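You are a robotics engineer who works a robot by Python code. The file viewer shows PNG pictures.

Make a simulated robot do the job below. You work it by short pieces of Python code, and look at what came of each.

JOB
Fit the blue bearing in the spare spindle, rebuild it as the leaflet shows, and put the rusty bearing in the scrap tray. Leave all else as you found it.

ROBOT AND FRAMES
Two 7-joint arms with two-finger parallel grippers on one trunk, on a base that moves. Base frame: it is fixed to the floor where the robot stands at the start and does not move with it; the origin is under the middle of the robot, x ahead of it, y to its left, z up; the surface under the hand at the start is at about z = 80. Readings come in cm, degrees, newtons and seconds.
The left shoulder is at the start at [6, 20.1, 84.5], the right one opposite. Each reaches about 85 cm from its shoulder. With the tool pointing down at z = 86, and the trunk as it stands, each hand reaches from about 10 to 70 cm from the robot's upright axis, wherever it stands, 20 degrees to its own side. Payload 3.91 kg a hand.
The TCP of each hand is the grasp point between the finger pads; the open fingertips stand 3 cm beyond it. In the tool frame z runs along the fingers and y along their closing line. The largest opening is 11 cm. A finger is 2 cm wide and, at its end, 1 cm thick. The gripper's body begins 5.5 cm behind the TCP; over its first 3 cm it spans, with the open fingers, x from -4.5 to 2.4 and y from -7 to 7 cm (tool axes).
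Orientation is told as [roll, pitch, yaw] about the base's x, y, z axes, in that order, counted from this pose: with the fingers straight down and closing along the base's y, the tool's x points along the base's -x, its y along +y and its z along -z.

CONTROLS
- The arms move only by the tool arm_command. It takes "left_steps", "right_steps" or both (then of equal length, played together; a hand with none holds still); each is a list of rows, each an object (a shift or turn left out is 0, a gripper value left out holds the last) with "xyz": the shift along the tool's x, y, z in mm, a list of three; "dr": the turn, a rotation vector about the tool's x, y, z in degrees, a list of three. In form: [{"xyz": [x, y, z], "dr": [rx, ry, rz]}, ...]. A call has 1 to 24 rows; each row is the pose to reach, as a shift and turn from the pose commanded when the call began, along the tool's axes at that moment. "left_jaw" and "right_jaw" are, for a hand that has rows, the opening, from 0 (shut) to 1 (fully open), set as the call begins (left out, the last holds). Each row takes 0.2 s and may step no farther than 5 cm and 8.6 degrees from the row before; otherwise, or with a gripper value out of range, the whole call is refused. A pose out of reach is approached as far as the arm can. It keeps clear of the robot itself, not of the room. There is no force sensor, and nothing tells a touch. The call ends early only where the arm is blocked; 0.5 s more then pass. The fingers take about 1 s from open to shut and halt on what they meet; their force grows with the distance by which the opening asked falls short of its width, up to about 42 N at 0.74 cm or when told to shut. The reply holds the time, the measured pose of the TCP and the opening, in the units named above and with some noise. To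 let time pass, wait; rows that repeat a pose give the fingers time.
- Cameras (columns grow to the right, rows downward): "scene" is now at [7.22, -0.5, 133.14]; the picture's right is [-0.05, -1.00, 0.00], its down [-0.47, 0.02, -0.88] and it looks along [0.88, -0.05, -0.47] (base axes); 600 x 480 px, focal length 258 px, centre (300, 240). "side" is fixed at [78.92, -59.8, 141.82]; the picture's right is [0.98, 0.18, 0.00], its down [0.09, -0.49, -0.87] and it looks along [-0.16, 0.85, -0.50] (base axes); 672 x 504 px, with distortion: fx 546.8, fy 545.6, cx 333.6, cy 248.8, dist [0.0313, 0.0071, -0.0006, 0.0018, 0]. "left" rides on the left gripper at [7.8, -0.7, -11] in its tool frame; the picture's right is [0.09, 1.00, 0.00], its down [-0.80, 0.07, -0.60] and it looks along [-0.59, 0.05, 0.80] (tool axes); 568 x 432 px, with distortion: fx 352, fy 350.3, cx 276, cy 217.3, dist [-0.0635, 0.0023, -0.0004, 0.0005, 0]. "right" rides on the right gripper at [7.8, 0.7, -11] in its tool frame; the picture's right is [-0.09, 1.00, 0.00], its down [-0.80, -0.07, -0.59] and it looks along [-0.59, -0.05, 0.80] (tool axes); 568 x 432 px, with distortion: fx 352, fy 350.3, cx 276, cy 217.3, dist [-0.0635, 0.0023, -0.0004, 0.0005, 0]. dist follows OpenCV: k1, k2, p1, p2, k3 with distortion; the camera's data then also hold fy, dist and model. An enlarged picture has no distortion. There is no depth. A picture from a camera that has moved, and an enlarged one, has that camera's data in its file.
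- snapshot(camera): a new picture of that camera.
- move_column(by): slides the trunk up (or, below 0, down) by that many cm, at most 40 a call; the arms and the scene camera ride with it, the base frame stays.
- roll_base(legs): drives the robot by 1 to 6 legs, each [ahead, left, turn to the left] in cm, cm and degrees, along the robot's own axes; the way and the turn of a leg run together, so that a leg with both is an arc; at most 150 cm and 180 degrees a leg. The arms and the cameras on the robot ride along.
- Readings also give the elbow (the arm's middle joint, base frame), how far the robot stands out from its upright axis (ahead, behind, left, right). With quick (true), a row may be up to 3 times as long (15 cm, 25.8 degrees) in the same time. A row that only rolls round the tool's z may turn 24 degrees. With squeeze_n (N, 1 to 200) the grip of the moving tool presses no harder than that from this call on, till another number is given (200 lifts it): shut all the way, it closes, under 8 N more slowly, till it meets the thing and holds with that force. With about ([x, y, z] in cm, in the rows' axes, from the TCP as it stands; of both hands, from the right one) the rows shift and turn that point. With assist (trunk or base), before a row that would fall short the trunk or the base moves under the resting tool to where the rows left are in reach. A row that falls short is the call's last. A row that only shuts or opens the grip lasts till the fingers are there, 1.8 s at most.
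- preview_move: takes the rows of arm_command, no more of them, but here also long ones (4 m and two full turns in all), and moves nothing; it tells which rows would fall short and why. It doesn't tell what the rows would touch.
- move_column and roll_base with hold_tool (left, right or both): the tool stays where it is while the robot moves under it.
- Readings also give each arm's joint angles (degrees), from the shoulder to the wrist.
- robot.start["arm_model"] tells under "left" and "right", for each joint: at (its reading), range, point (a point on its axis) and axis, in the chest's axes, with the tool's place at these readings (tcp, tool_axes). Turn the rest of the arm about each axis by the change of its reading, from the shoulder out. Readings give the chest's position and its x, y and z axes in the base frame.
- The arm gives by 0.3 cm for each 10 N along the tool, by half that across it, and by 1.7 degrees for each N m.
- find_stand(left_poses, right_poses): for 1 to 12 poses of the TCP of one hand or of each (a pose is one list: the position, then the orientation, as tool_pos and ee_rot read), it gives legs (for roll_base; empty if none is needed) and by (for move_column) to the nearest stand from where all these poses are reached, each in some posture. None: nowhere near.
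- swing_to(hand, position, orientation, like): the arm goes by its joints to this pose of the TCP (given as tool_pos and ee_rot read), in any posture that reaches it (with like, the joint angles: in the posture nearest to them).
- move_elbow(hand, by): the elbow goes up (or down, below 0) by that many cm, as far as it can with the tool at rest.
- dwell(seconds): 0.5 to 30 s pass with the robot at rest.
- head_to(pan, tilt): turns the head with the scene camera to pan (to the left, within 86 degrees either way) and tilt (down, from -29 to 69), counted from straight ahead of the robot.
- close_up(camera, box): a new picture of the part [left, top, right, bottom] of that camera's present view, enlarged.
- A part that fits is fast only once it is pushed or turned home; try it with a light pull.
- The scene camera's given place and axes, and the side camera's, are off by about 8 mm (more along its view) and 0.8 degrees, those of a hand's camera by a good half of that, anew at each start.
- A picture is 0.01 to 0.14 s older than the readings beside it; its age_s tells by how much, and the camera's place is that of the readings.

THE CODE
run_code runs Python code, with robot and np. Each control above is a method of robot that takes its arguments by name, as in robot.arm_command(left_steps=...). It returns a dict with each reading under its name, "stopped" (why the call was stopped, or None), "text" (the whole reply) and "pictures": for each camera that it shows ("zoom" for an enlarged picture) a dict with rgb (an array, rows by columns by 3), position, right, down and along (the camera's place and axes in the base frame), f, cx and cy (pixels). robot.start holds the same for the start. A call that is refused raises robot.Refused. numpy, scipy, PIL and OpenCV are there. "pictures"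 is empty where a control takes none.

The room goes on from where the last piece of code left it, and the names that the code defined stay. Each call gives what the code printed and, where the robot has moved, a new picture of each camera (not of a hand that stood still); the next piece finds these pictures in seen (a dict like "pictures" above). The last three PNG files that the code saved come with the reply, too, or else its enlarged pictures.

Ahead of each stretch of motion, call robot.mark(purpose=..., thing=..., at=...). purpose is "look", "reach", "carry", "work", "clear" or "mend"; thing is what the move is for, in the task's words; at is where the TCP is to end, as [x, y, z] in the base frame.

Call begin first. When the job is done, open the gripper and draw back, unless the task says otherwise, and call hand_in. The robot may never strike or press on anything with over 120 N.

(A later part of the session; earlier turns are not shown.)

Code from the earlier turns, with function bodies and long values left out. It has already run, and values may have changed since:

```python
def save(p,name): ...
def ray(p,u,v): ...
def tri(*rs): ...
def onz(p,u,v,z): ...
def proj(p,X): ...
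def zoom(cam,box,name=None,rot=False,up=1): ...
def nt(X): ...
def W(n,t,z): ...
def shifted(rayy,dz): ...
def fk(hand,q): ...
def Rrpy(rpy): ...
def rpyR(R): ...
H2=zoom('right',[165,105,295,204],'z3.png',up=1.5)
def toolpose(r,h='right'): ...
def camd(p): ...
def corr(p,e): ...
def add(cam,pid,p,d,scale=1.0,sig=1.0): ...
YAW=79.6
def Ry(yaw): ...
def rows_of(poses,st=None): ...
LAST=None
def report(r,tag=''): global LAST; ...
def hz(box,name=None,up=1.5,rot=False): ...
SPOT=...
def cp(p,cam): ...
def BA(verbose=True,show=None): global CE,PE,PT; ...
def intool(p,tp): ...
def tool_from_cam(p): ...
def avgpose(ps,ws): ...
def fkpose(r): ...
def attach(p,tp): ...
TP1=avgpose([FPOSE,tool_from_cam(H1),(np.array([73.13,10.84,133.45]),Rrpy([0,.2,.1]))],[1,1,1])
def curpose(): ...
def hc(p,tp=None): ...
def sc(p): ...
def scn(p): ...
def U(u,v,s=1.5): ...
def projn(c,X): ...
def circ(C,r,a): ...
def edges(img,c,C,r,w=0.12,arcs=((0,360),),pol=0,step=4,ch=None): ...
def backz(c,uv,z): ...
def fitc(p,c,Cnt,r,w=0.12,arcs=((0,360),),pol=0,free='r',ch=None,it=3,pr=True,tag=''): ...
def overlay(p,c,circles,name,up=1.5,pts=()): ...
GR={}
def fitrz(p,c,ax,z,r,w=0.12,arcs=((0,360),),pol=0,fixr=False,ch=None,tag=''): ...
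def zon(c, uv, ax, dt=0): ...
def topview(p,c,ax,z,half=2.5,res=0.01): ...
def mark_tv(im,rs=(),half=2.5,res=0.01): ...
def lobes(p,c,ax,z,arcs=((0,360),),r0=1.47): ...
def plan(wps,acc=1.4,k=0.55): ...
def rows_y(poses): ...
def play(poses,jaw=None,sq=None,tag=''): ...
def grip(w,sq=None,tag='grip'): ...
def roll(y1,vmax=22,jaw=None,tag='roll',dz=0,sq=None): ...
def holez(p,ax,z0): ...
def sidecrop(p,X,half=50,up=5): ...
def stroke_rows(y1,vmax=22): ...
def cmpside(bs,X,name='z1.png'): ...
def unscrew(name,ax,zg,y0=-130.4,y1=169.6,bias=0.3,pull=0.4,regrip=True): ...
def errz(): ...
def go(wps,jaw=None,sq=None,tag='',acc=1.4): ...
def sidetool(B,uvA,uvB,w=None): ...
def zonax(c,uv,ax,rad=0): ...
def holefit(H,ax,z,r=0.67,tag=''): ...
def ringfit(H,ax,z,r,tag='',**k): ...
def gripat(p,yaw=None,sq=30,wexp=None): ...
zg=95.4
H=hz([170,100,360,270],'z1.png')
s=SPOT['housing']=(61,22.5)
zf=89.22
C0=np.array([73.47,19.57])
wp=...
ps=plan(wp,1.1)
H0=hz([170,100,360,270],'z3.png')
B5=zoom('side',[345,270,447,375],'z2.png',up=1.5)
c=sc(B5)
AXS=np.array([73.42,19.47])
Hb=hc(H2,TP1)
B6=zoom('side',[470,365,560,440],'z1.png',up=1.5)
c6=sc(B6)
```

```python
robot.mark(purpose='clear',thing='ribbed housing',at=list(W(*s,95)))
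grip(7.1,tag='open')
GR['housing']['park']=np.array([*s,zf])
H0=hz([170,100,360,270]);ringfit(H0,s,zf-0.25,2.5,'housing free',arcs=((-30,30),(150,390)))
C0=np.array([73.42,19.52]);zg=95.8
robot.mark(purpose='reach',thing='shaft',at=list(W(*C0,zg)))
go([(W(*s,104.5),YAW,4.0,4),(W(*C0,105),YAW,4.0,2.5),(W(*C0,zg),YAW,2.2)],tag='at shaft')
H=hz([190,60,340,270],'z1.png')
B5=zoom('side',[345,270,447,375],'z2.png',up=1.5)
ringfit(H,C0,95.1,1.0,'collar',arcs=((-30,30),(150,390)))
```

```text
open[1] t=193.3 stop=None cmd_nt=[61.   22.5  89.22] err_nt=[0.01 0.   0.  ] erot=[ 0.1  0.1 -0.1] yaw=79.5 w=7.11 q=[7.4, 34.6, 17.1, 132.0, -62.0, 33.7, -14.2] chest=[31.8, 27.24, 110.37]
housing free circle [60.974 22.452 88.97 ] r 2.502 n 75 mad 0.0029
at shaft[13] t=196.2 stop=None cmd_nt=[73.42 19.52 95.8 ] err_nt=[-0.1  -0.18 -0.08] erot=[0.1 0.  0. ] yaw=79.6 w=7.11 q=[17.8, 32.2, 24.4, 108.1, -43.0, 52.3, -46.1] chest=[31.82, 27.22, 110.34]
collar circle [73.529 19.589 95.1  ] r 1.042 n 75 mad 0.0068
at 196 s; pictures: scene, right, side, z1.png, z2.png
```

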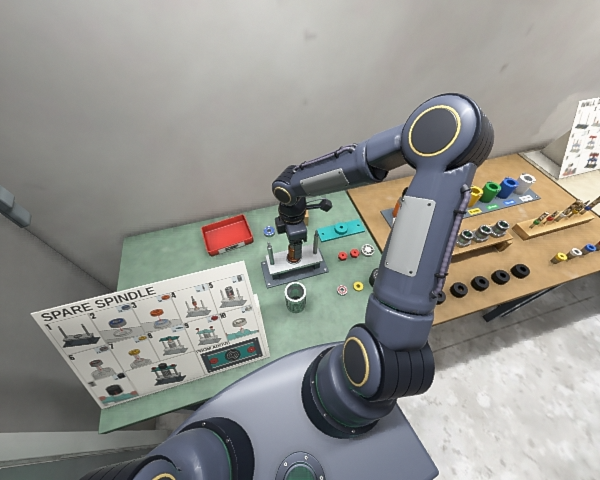

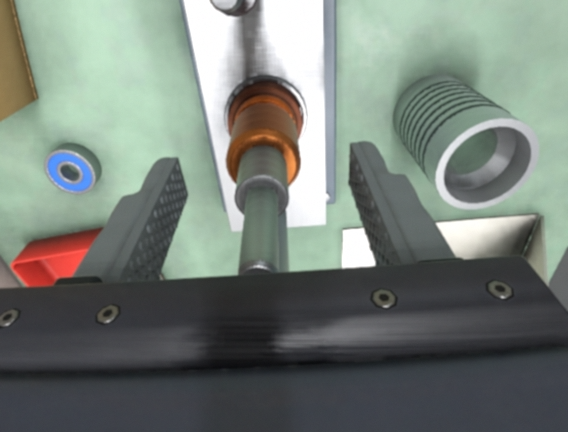

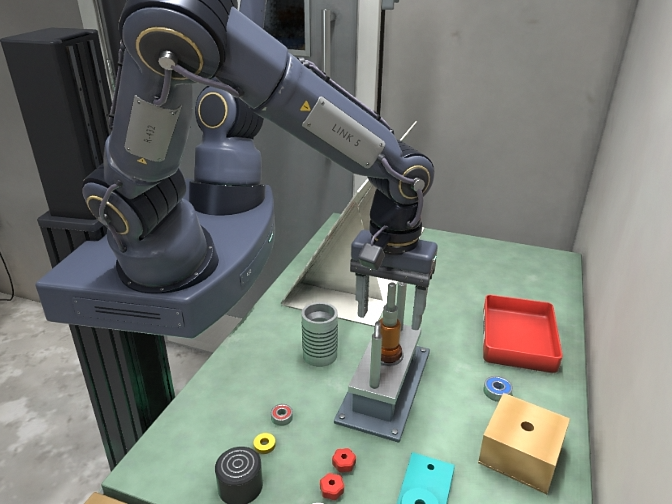

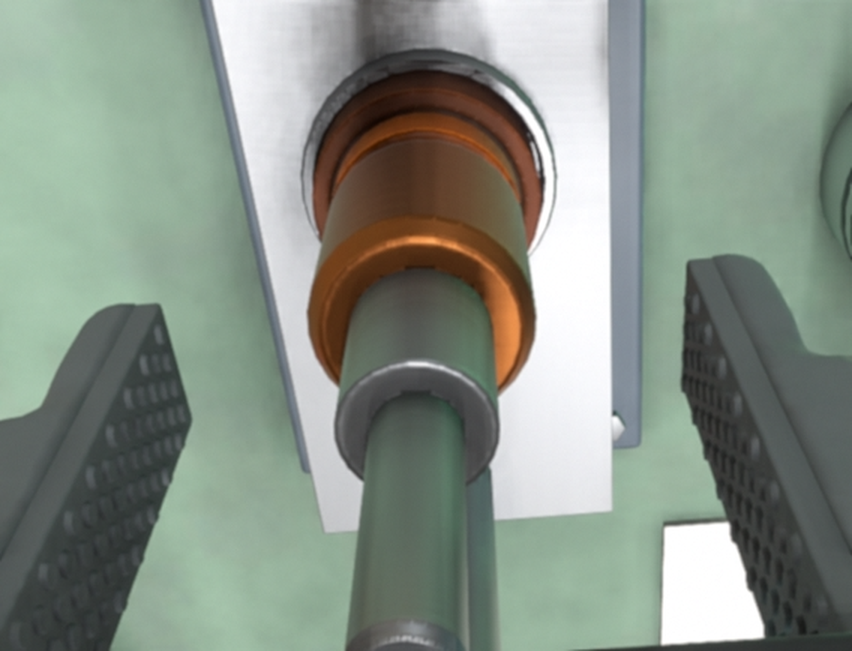

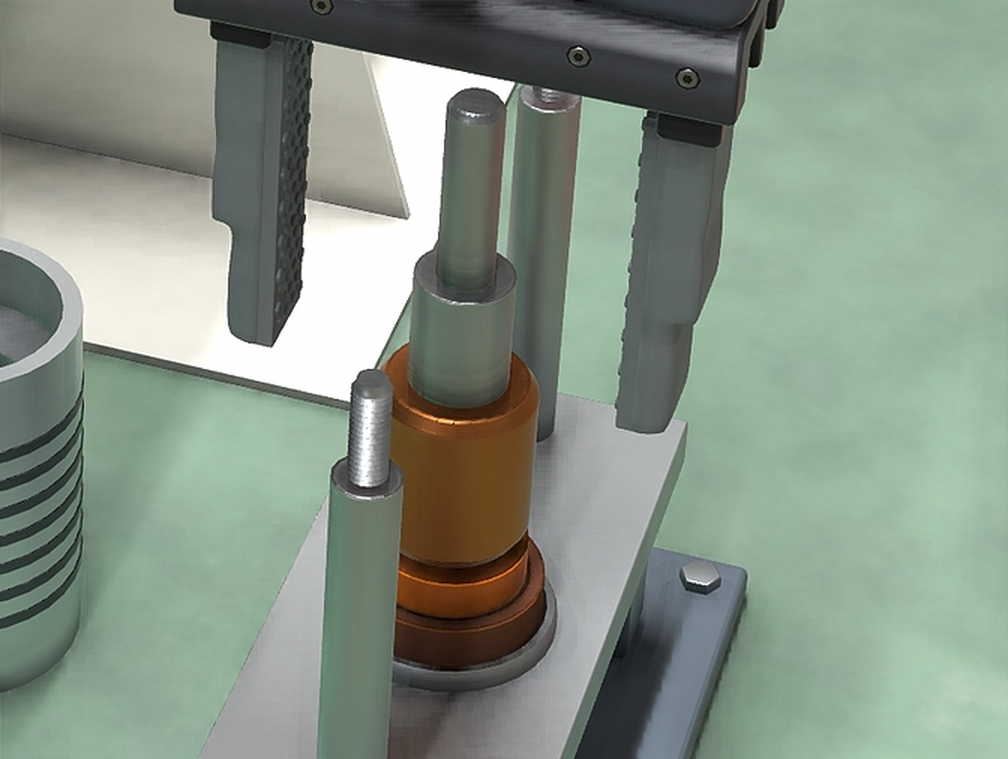

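```python
C0=np.array([73.50,19.55])
gripat(W(*C0,zg),sq=35,wexp=2.0)
Hs0=hz([190,60,340,270]);ringfit(Hs0,C0,95.1,1.04,'collar',arcs=((-30,30),(150,390)))
GR['shaft']=dict(pick=np.array([*C0,zg]))
robot.mark(purpose='carry',thing='shaft',at=list(W(94.46,13.2,92.8)))
C0=np.array([73.47,19.55])
go([(W(*C0,zg+1),YAW,0.5),(W(*C0,zg+6.8),YAW,0.9)],tag='lift')
Hs1=hz([190,30,340,240],'z1.png')
B5=zoom('side',[345,270,447,375],'z2.png',up=1.5)
```

```text
grip[4] t=198.8 stop=None cmd_nt=[73.5  19.55 95.8 ] err_nt=[ 0.06 -0.07 -0.01] erot=[-0.2  0.   0. ] yaw=79.6 w=2.05 q=[17.5, 32.4, 24.2, 107.8, -43.3, 52.5, -45.8] chest=[31.82, 27.21, 110.34]
collar circle [73.505 19.746 95.1  ] r 1.03 n 75 mad 0.0063
lift[9] t=201.0 stop=None cmd_nt=[ 73.47  19.55 102.6 ] err_nt=[ 0.05 -0.15 -0.06] erot=[-0.2  0.2  0.1] yaw=79.7 w=2.05 q=[17.0, 25.1, 27.9, 104.0, -36.1, 62.3, -50.9] chest=[31.82, 27.21, 110.34]
at 201 s; pictures: scene, right, side, z1.png, z2.png
```

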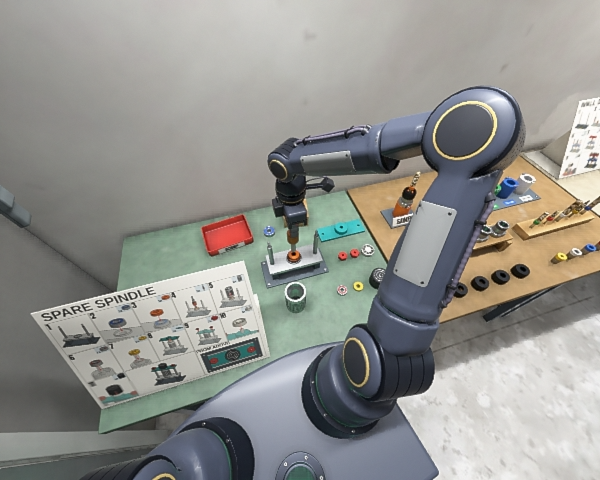

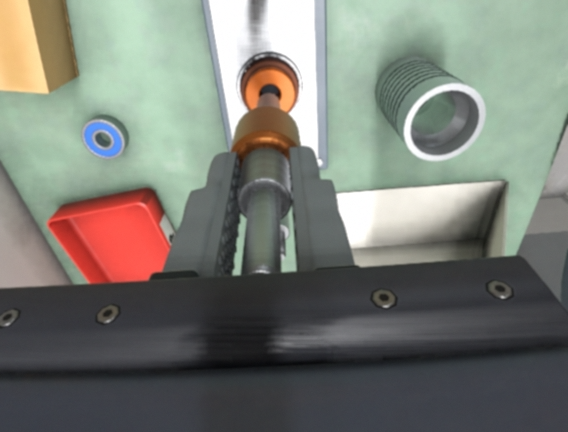

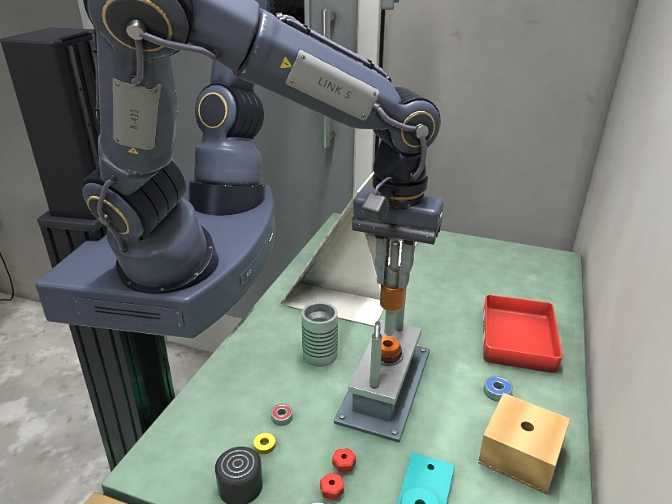

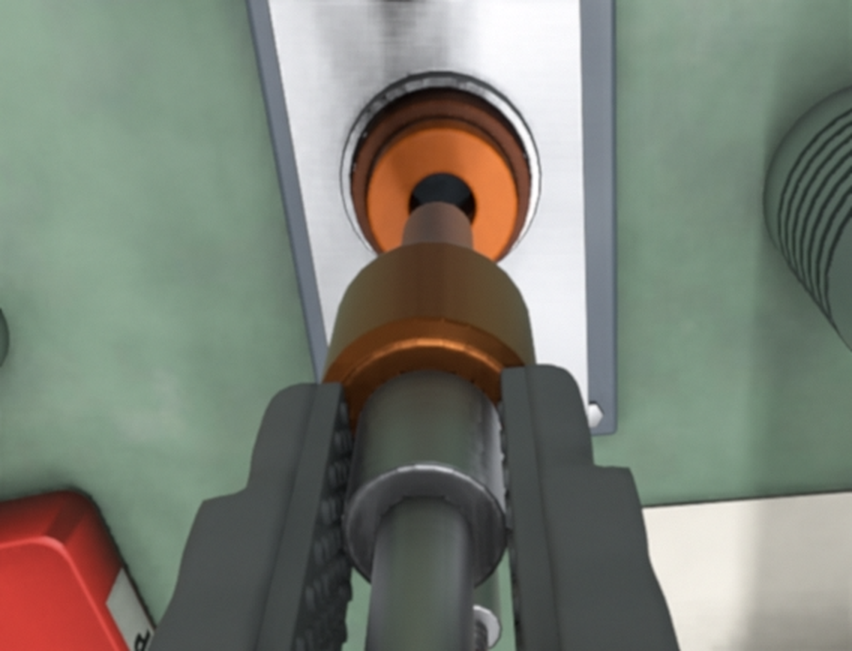

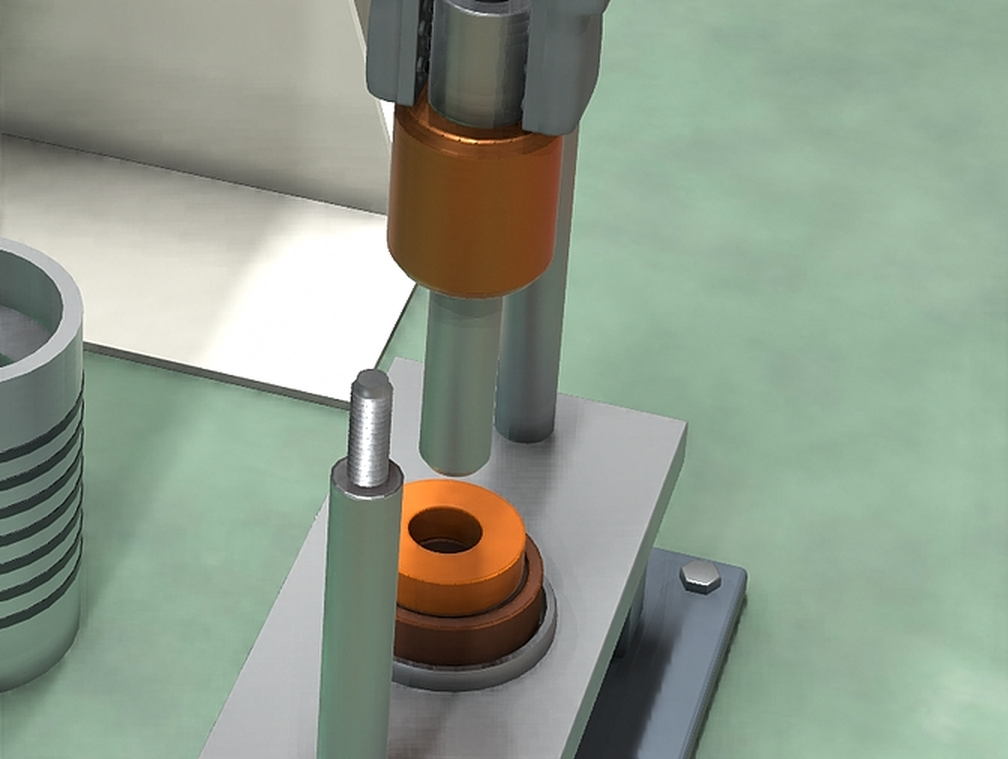

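```python
c=sc(B5);ch=hc(Hs1)
print('tip z',zonax(c,U(454,475),(73.45,19.45),0.72))
Ht=hz([245,70,295,108],'z1.png')
ch=hc(Ht)
zt=zonax(c,U(454,475),(73.45,19.45),0.72)[0]
tip,_=fitc(Ht,ch,(73.5,19.6,zt+0.03),0.75,w=.2,arcs=((200,340),),free=None,tag='tip')
og,rr=fitc(Ht,ch,(73.5,19.6,88.5),0.8,w=.2,arcs=((180,360),),pol=1,free='r',tag='orange hole')
overlay(Ht,ch,[(tip,.75),(og,rr)],'z1.png')
fitc(B5,c,(73.35,19.45,88.5),0.8,w=.15,pol=1,tag='side orange hole')
fitc(B5,c,(73.35,19.45,88.5),1.72,w=.15,pol=-1,arcs=((-70,140),),tag='side orange outer')
ringfit(Hs1,C0,95.1+6.8,1.04,'collar',arcs=((-30,30),(150,390)))
ringfit(Hs1,(73.45,19.55),86.55,2.42,'seat outer',arcs=((-30,30),(150,390)))
```

```text
tip z (np.float64(90.54), 0.72)
tip circle [73.459 19.694 90.57 ] r 0.75 n 35 mad 0.0017
orange hole circle [73.381 19.696 88.5  ] r 0.791 n 45 mad 0.001
side orange hole circle [73.389 19.444 88.5  ] r 0.777 n 90 mad 0.0043
side orange outer circle [73.398 19.369 88.5  ] r 1.685 n 52 mad 0.0043
collar circle [ 73.46   19.624 101.9  ] r 1.069 n 63 mad 0.0173
seat outer circle [73.437 19.576 86.55 ] r 2.412 n 75 mad 0.0094
at 201 s; pictures: z1.png
```

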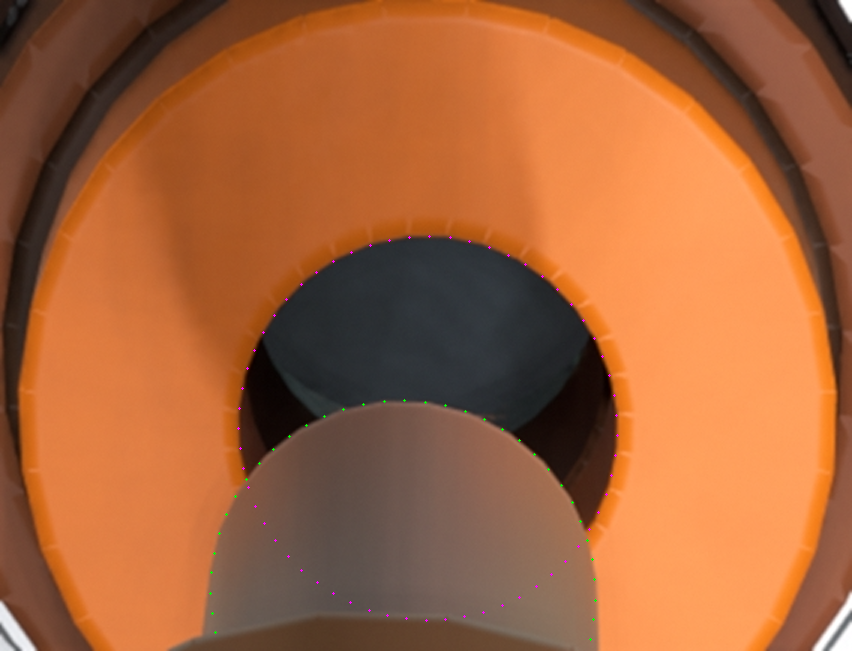

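```python
BK=np.array([94.46,13.19])
go([(W(*BK,103),YAW,4.0,4),(W(*BK,98.5),YAW,1.6)],tag='over block',acc=1.1)
Ht=hz([245,70,295,108],'z1.png')
ch=hc(Ht)
tip,_=fitc(Ht,ch,(BK[0],BK[1]+.11,98.5-11.9),0.75,w=.2,arcs=((200,340),),free=None,tag='tip')
og,rr=fitc(Ht,ch,(BK[0],BK[1]+.1,85.5),0.825,w=.3,arcs=((200,340),),pol=1,free=None,tag='block hole')
overlay(Ht,ch,[(tip,.75),(og,rr)],'z1.png')
B6=zoom('side',[480,370,590,453],'z2.png',up=1.5)
```

```text
over block[10] t=203.4 stop=None cmd_nt=[94.46 13.19 98.5 ] err_nt=[-0.02 -0.22  0.02] erot=[-0.2  0.2  0.1] yaw=79.7 w=2.05 q=[17.2, 56.0, 23.9, 49.6, -40.8, 78.7, -74.1] chest=[31.87, 27.08, 110.36]
tip circle [94.444 13.295 86.6  ] r 0.75 n 35 mad 0.0012
block hole circle [94.576 13.508 85.5  ] r 0.825 n 35 mad 0.0025
at 203 s; pictures: scene, right, side, z1.png, z2.png
```

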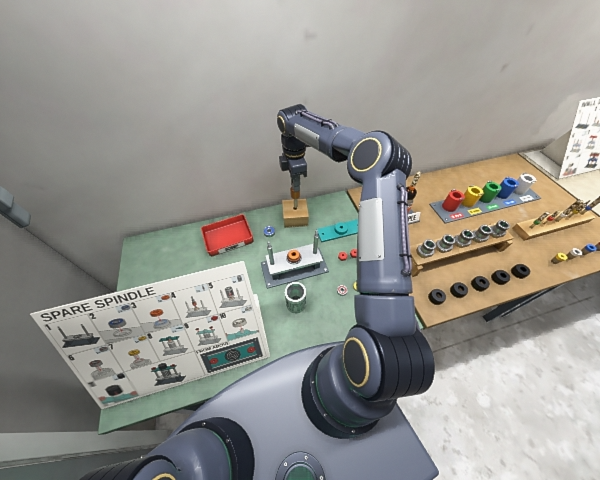

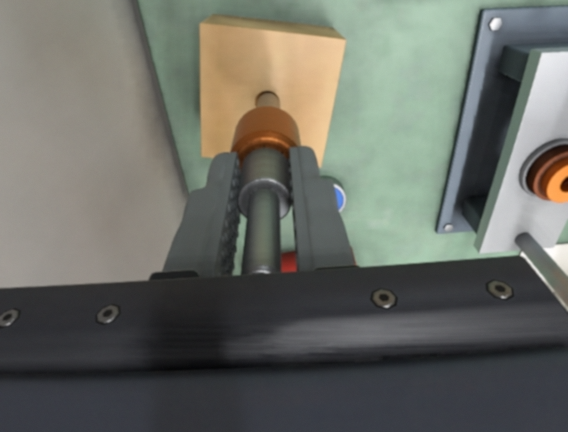

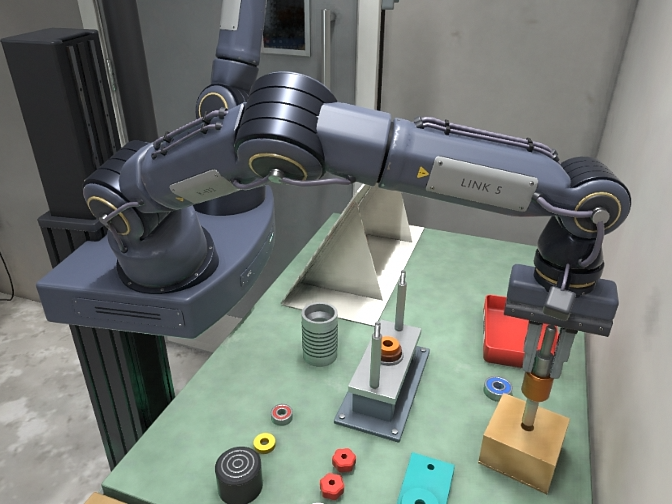

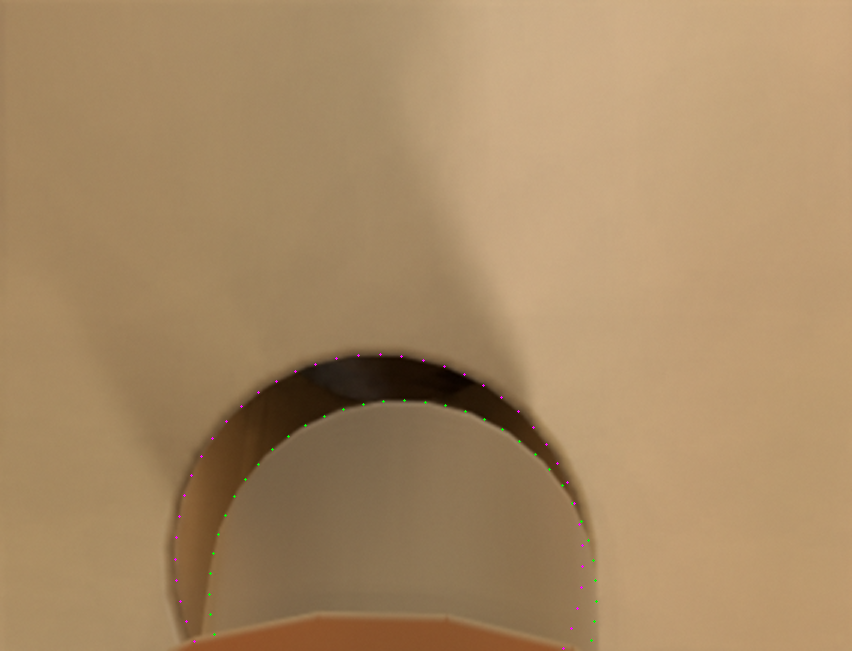

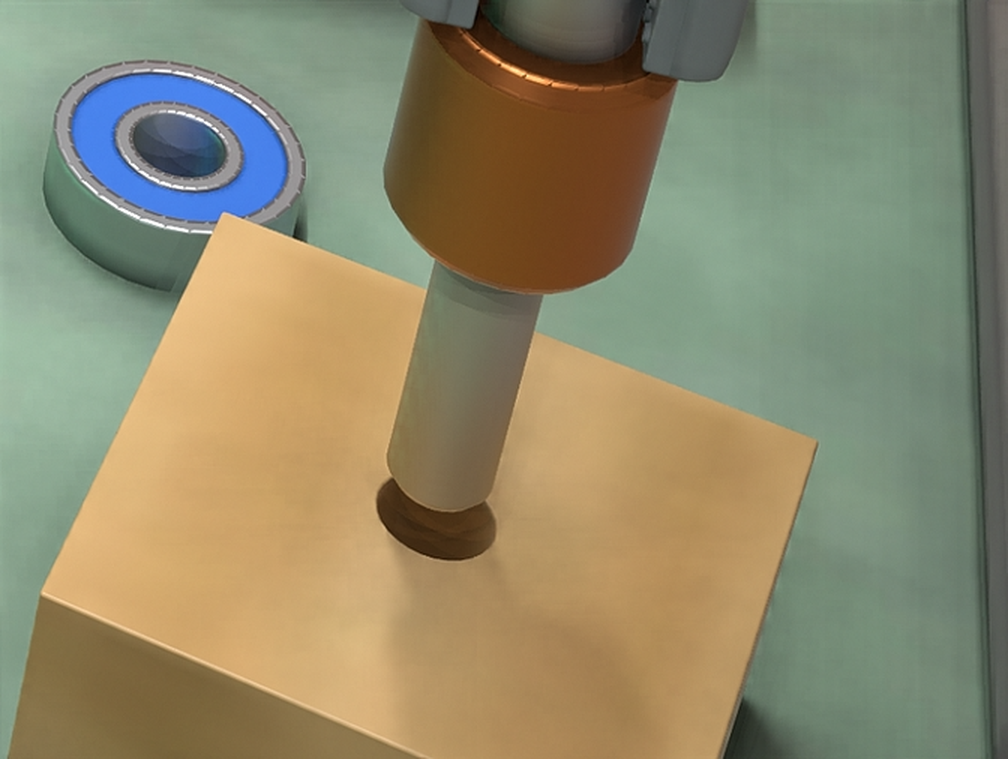

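```python
c=sc(B6)
for z0 in (86.4,86.6):
    a,_=fitc(B6,c,(94.35,13.0+(86.5-z0)*1.2,z0),0.75,w=.15,arcs=((190,330),),free=None,tag='side tip')
    print('  rel side',a[:2]-[94.431,13.22],' rel hand',nt(onz(ch,*projn(ch,W(*tip))[0],z0))[:2]-og[:2])
```

```text
side tip circle [94.346 13.148 86.4  ] r 0.75 n 33 mad 0.0147
  rel side [-0.085 -0.072]  rel hand [-0.123 -0.148]
side tip circle [94.327 12.941 86.6  ] r 0.75 n 33 mad 0.013
  rel side [-0.104 -0.279]  rel hand [-0.132 -0.213]
at 203 s; pictures: none, as the robot has not moved
```

```python
BKc=BK+[0.12,0.19]
go([(W(*BKc,98.1),YAW,0.3),(W(*BKc,96.7),YAW,0.35)],tag='enter')
Ht=hz([245,70,295,108],'z1.png')
if errz()<0.3:
    go([(W(*BKc,93.4),YAW,0.8),(W(*BKc,92.85),YAW,0.3)],tag='in block')
B6=zoom('side',[480,370,590,453],'z2.png',up=1.5)
```

```text
enter[6] t=205.0 stop=None cmd_nt=[94.58 13.38 96.7 ] err_nt=[ 0.07 -0.1   0.2 ] erot=[-0.2  0.2  0.1] yaw=79.7 w=2.05 q=[17.5, 57.4, 23.4, 50.1, -41.0, 76.8, -73.7] chest=[31.88, 27.08, 110.35]
in block[7] t=206.7 stop=None cmd_nt=[94.58 13.38 92.85] err_nt=[ 0.14 -0.07  0.02] erot=[-0.2  0.   0. ] yaw=79.6 w=2.05 q=[18.4, 60.5, 22.3, 51.0, -41.6, 72.7, -73.2] chest=[31.88, 27.08, 110.35]
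at 207 s; pictures: scene, right, side, z1.png, z2.png
```

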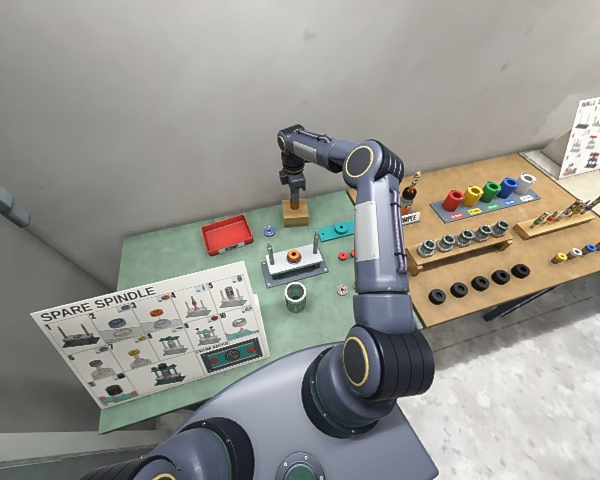

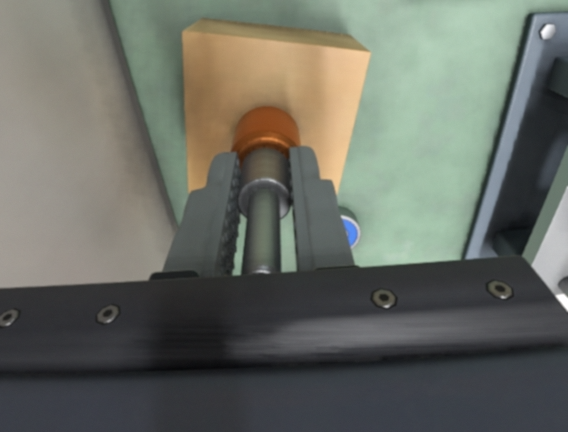

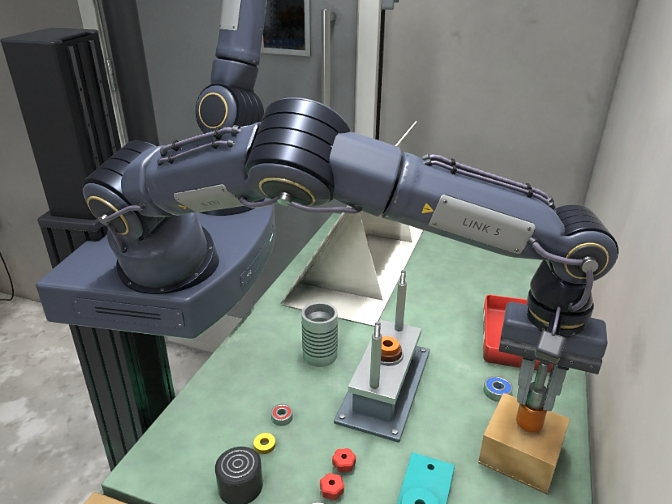

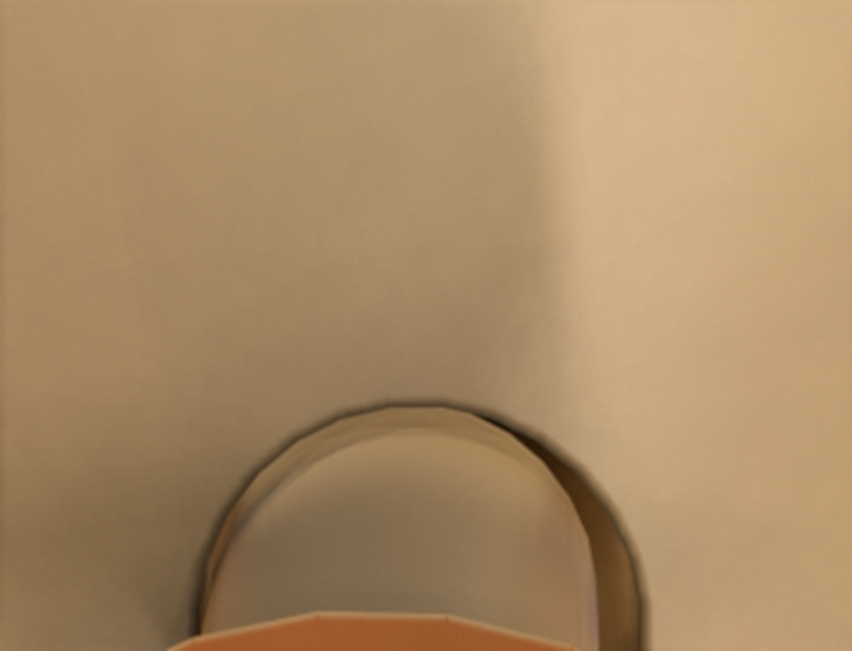

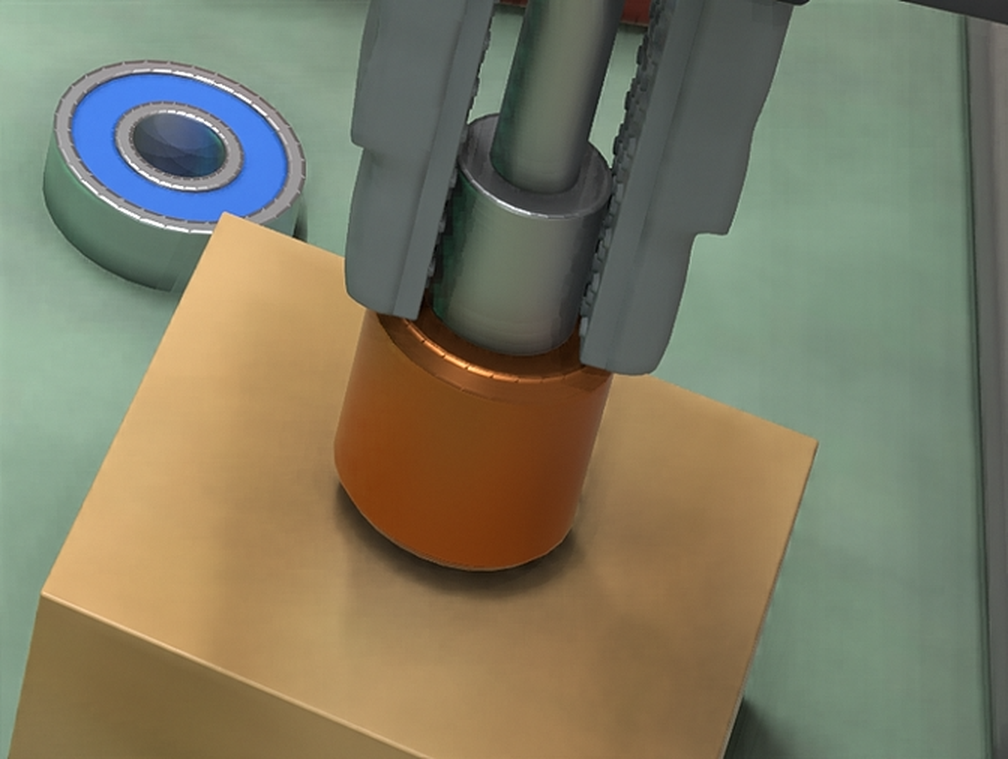

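```python
robot.mark(purpose='clear',thing='shaft',at=list(W(*BKc,102)))
grip(5.0,tag='open')
GR['shaft']['park']=np.array([*BKc,92.85])
C0=np.array([73.42,19.55]);zg=90.62
robot.mark(purpose='reach',thing='orange spacer',at=list(W(*C0,zg)))
go([(W(*BKc,103),YAW,3.5,2.8),(W(*C0,103),YAW,4.5,3),(W(*C0,zg+2),YAW,3.0),(W(*C0,zg),YAW,1.0)],tag='at orange')
H=hz([180,90,350,240],'z1.png')
B5=zoom('side',[345,300,437,375],'z2.png',up=1.5)
ringfit(H,C0,88.45,0.79,'orange hole',pol=1);ringfit(H,C0,88.45,1.7,'orange outer',pol=-1);ringfit(H,C0,86.55,2.42,'seat outer',arcs=((-30,30),(150,390)))
```

```text
open[1] t=207.5 stop=None cmd_nt=[94.58 13.38 92.85] err_nt=[ 0.17 -0.04  0.06] erot=[-0.2  0.   0. ] yaw=79.6 w=5.05 q=[18.3, 60.6, 22.3, 50.6, -41.6, 72.9, -73.3] chest=[31.84, 27.1, 110.36]
at orange[16] t=211.0 stop=None cmd_nt=[73.42 19.55 90.62] err_nt=[-0.01  0.02  0.09] erot=[-0.2  0.1 -0. ] yaw=79.6 w=5.05 q=[17.1, 38.8, 20.6, 108.7, -49.1, 46.1, -41.5] chest=[31.8, 27.19, 110.32]
orange hole circle [73.432 19.517 88.45 ] r 0.776 n 90 mad 0.0049
orange outer circle [73.433 19.474 88.45 ] r 1.69 n 90 mad 0.0077
seat outer circle [73.518 19.587 86.55 ] r 2.422 n 75 mad 0.0133
at 211 s; pictures: scene, right, side, z1.png, z2.png
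```

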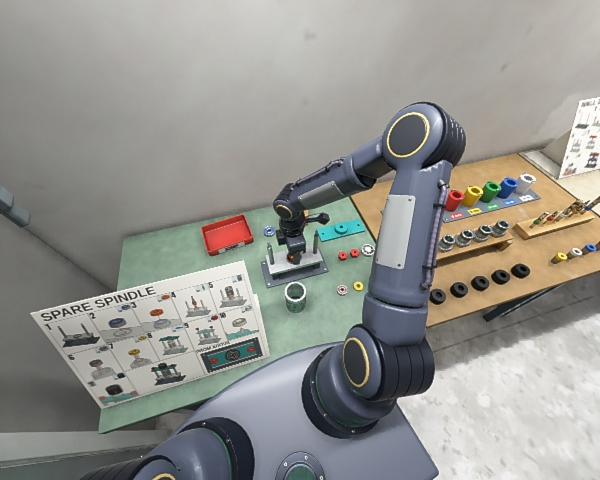

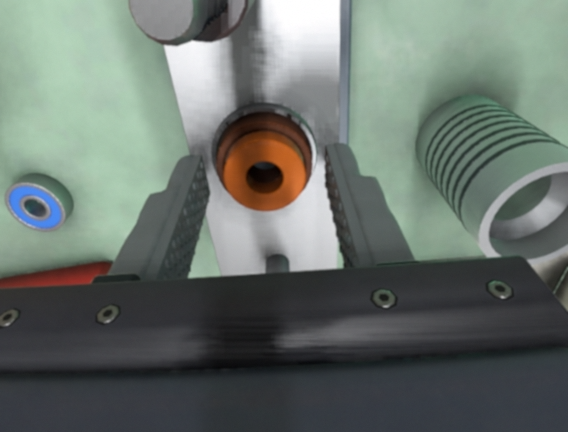

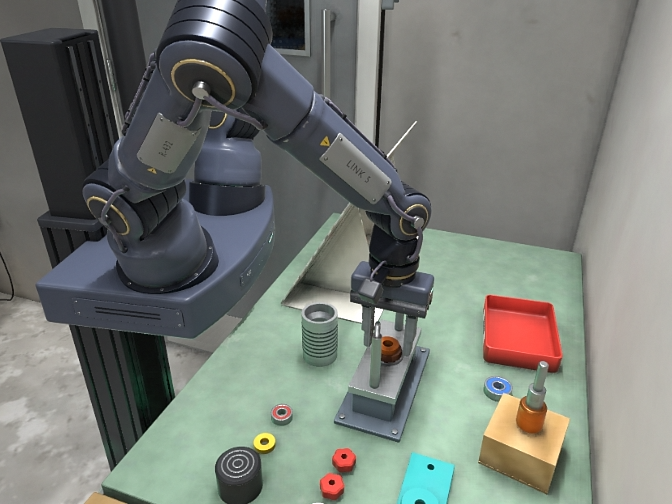

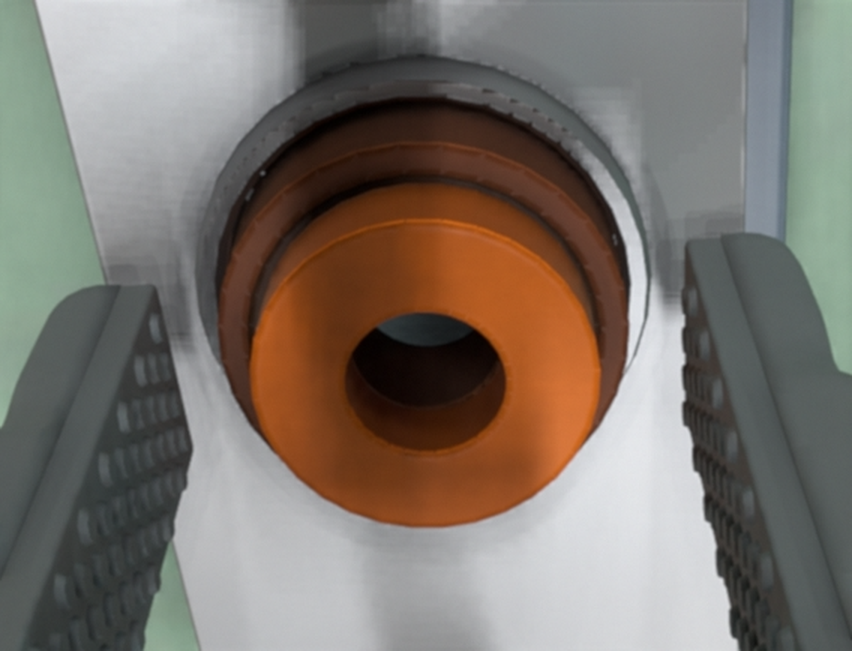

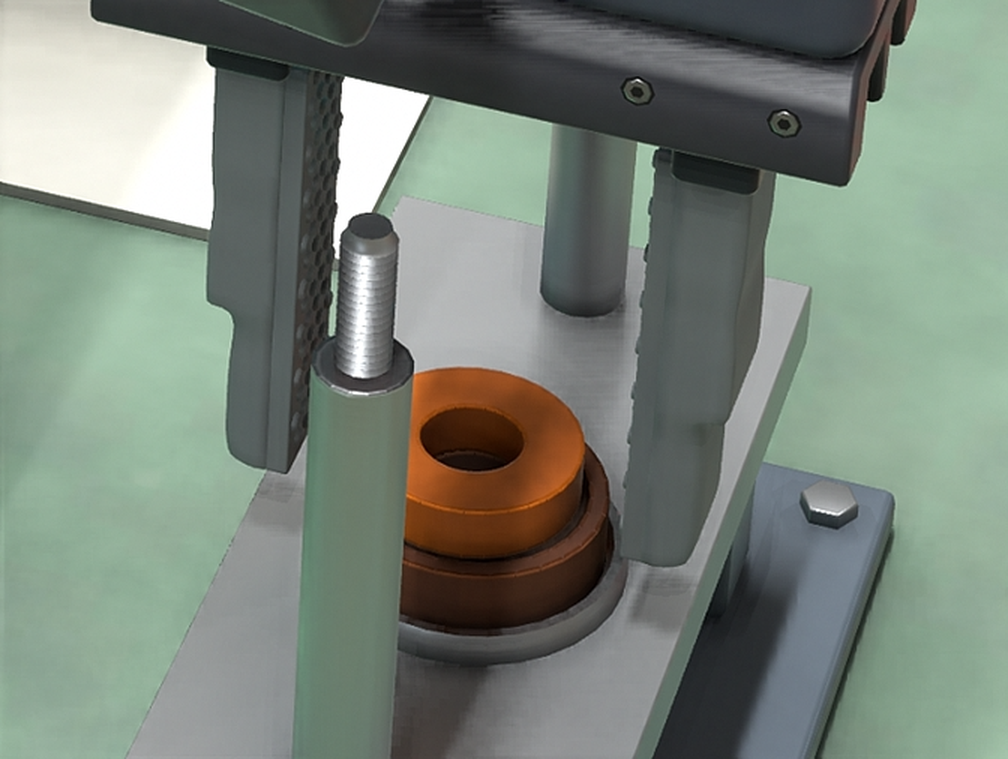

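```python
sidetool(B5,(288,472),(622,559))
grip(0,sq=22)
H0=hz([180,90,350,240]);ringfit(H0,C0,88.45,0.78,'orange hole',pol=1)
GR['orange']=dict(pick=np.array([*C0,zg]))
assert 3.1<LAST['right_grip_width']<3.6
s=SPOT['orange'];zf=83.1
robot.mark(purpose='carry',thing='orange spacer',at=list(W(*s,zf)))
go([(W(*C0,95.5),YAW,2.0,2.5),(W(*s,94.5),YAW,4.0,3),(W(*s,zf+0.7),YAW,3.0,0),(W(*s,zf),YAW,0.45)],tag='set orange')
H0=hz([180,90,350,240]);ringfit(H0,s,zf-2.17,0.78,'orange held',pol=1)
robot.mark(purpose='clear',thing='orange spacer',at=list(W(*s,88)))
grip(5.5,tag='open')
GR['orange']['park']=np.array([*s,zf])
H0=hz([180,90,350,240],'z3.png');ringfit(H0,s,zf-2.17,0.78,'orange free',pol=1)
B5=zoom('side',[345,300,437,375],'z2.png',up=1.5)
```

```text
side: tool dn,dz(+0.72*dt) [-0.016 -0.031] [-0.5  1.6  0.5 -1.6]
grip[1] t=212.4 stop=None cmd_nt=[73.42 19.55 90.62] err_nt=[-0.02  0.01  0.12] erot=[ 0.3 -0.2  0.1] yaw=79.7 w=3.32 q=[17.3, 38.6, 20.7, 108.9, -49.1, 45.5, -41.7] chest=[31.79, 27.2, 110.32]
orange hole circle [73.421 19.52  88.45 ] r 0.774 n 90 mad 0.0047
set orange[13] t=215.3 stop=None cmd_nt=[61.  13.  83.1] err_nt=[-0.03  0.    0.17] erot=[ 0.3 -0.1  0.1] yaw=79.7 w=3.32 q=[20.2, 38.3, 3.7, 133.3, -84.6, 21.2, -14.0] chest=[31.79, 27.18, 110.33]
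orange held circle [61.008 12.96  80.93 ] r 0.771 n 90 mad 0.0036
open[1] t=216.3 stop=None cmd_nt=[61.  13.  83.1] err_nt=[ 0.07 -0.06  0.15] erot=[ 0.3 -0.1  0.1] yaw=79.7 w=5.5 q=[20.2, 38.2, 3.8, 133.3, -84.2, 21.4, -14.3] chest=[31.78, 27.18, 110.33]
orange free circle [60.977 12.894 80.93 ] r 0.797 n 90 mad 0.0069
at 216 s; pictures: scene, right, side, z3.png, z2.png
```

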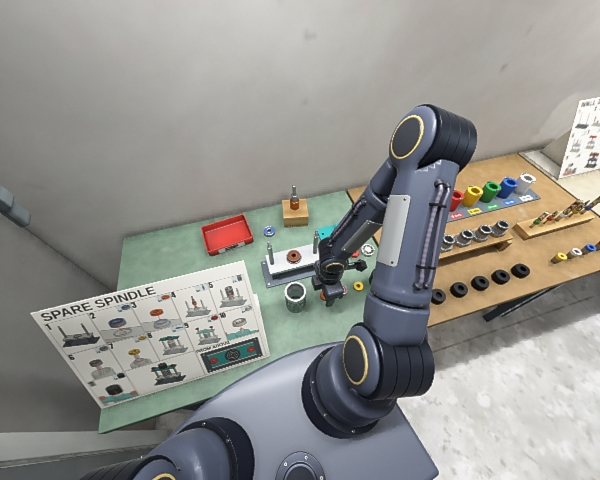

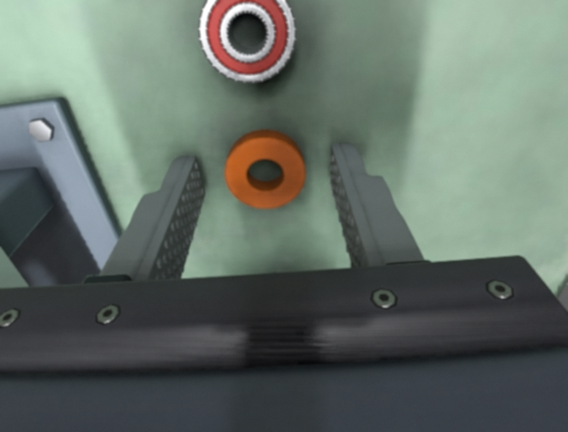

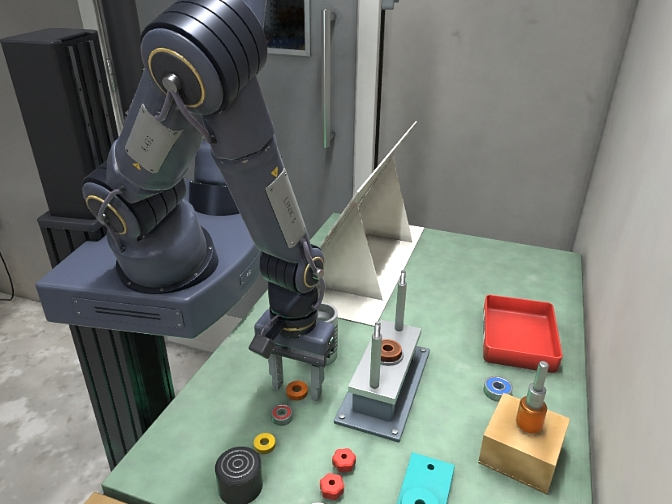

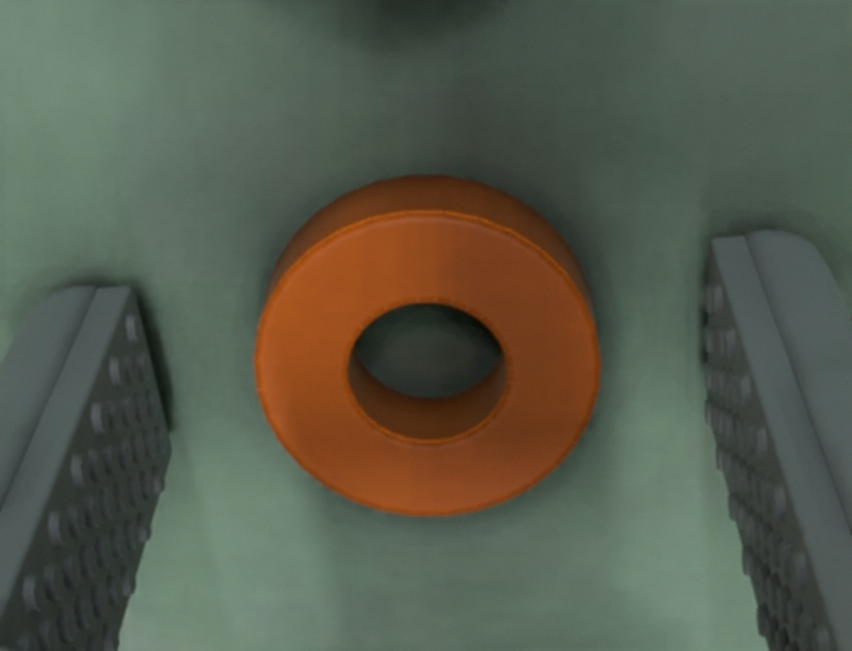

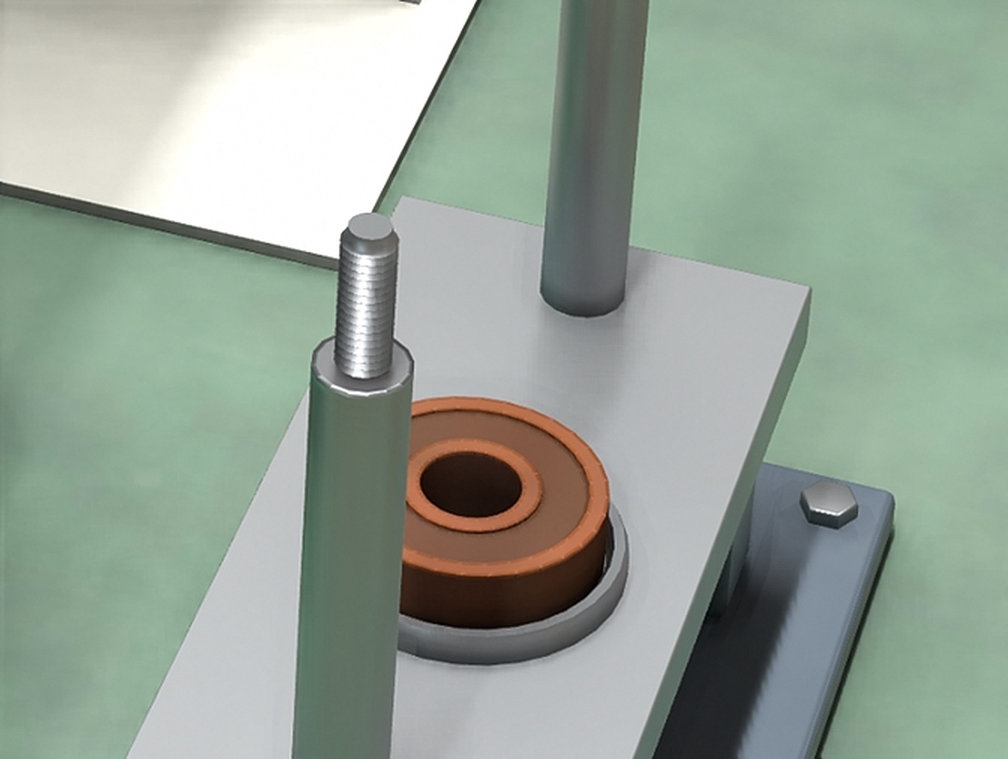

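```python
BRUST=B5;c=sc(B5)
fitc(B5,c,(73.4,19.47,87.5),0.78,w=.12,pol=1,tag='rusty bore')
fitc(B5,c,(73.4,19.47,87.5),2.1,w=.12,pol=0,arcs=((-60,110),),tag='rusty outer')
fitc(B5,c,(73.4,19.47,87.5),1.72,w=.12,pol=1,arcs=((-110,130),),tag='rusty seal')
print('seat',zonax(c,U(470,646),AXS,2.42),zonax(c,U(470,663),AXS,2.42))
C0=np.array([73.44,19.55]);zg=89.68
robot.mark(purpose='reach',thing='rusty bearing',at=list(W(*C0,zg)))
go([(W(*s,94.5),YAW,3.5,3),(W(*C0,95.5),YAW,4.0,2.5),(W(*C0,zg+1.2),YAW,2.0),(W(*C0,zg),YAW,0.8)],tag='at rusty')
H=hz([180,90,350,240],'z1.png')
B5=zoom('side',[345,300,437,375],'z2.png',up=1.5)
ringfit(H,C0,87.5,0.78,'rusty bore',pol=1);ringfit(H,C0,87.5,1.72,'rusty seal',pol=1);ringfit(H,C0,86.55,2.42,'seat outer',arcs=((200,340),))
```

```text
rusty bore circle [73.392 19.584 87.5  ] r 0.775 n 90 mad 0.0023
rusty outer circle [73.397 19.582 87.5  ] r 2.091 n 43 mad 0.0039
rusty seal circle [73.386 19.572 87.5  ] r 1.807 n 59 mad 0.0045
seat (np.float64(86.53), 2.43) (np.float64(86.2), 2.43)
at rusty[12] t=219.2 stop=None cmd_nt=[73.44 19.55 89.68] err_nt=[-0.24 -0.17  0.16] erot=[0.2 0.1 0.1] yaw=79.7 w=5.5 q=[17.2, 39.6, 19.6, 109.5, -50.1, 44.0, -41.0] chest=[31.82, 27.25, 110.41]
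rusty bore circle [73.564 19.545 87.5  ] r 0.71 n 83 mad 0.0149
rusty seal circle [73.541 19.588 87.5  ] r 1.709 n 67 mad 0.0178
seat outer circle [73.497 19.248 86.55 ] r 2.152 n 35 mad 0.0098
at 219 s; pictures: scene, right, side, z1.png, z2.png
```

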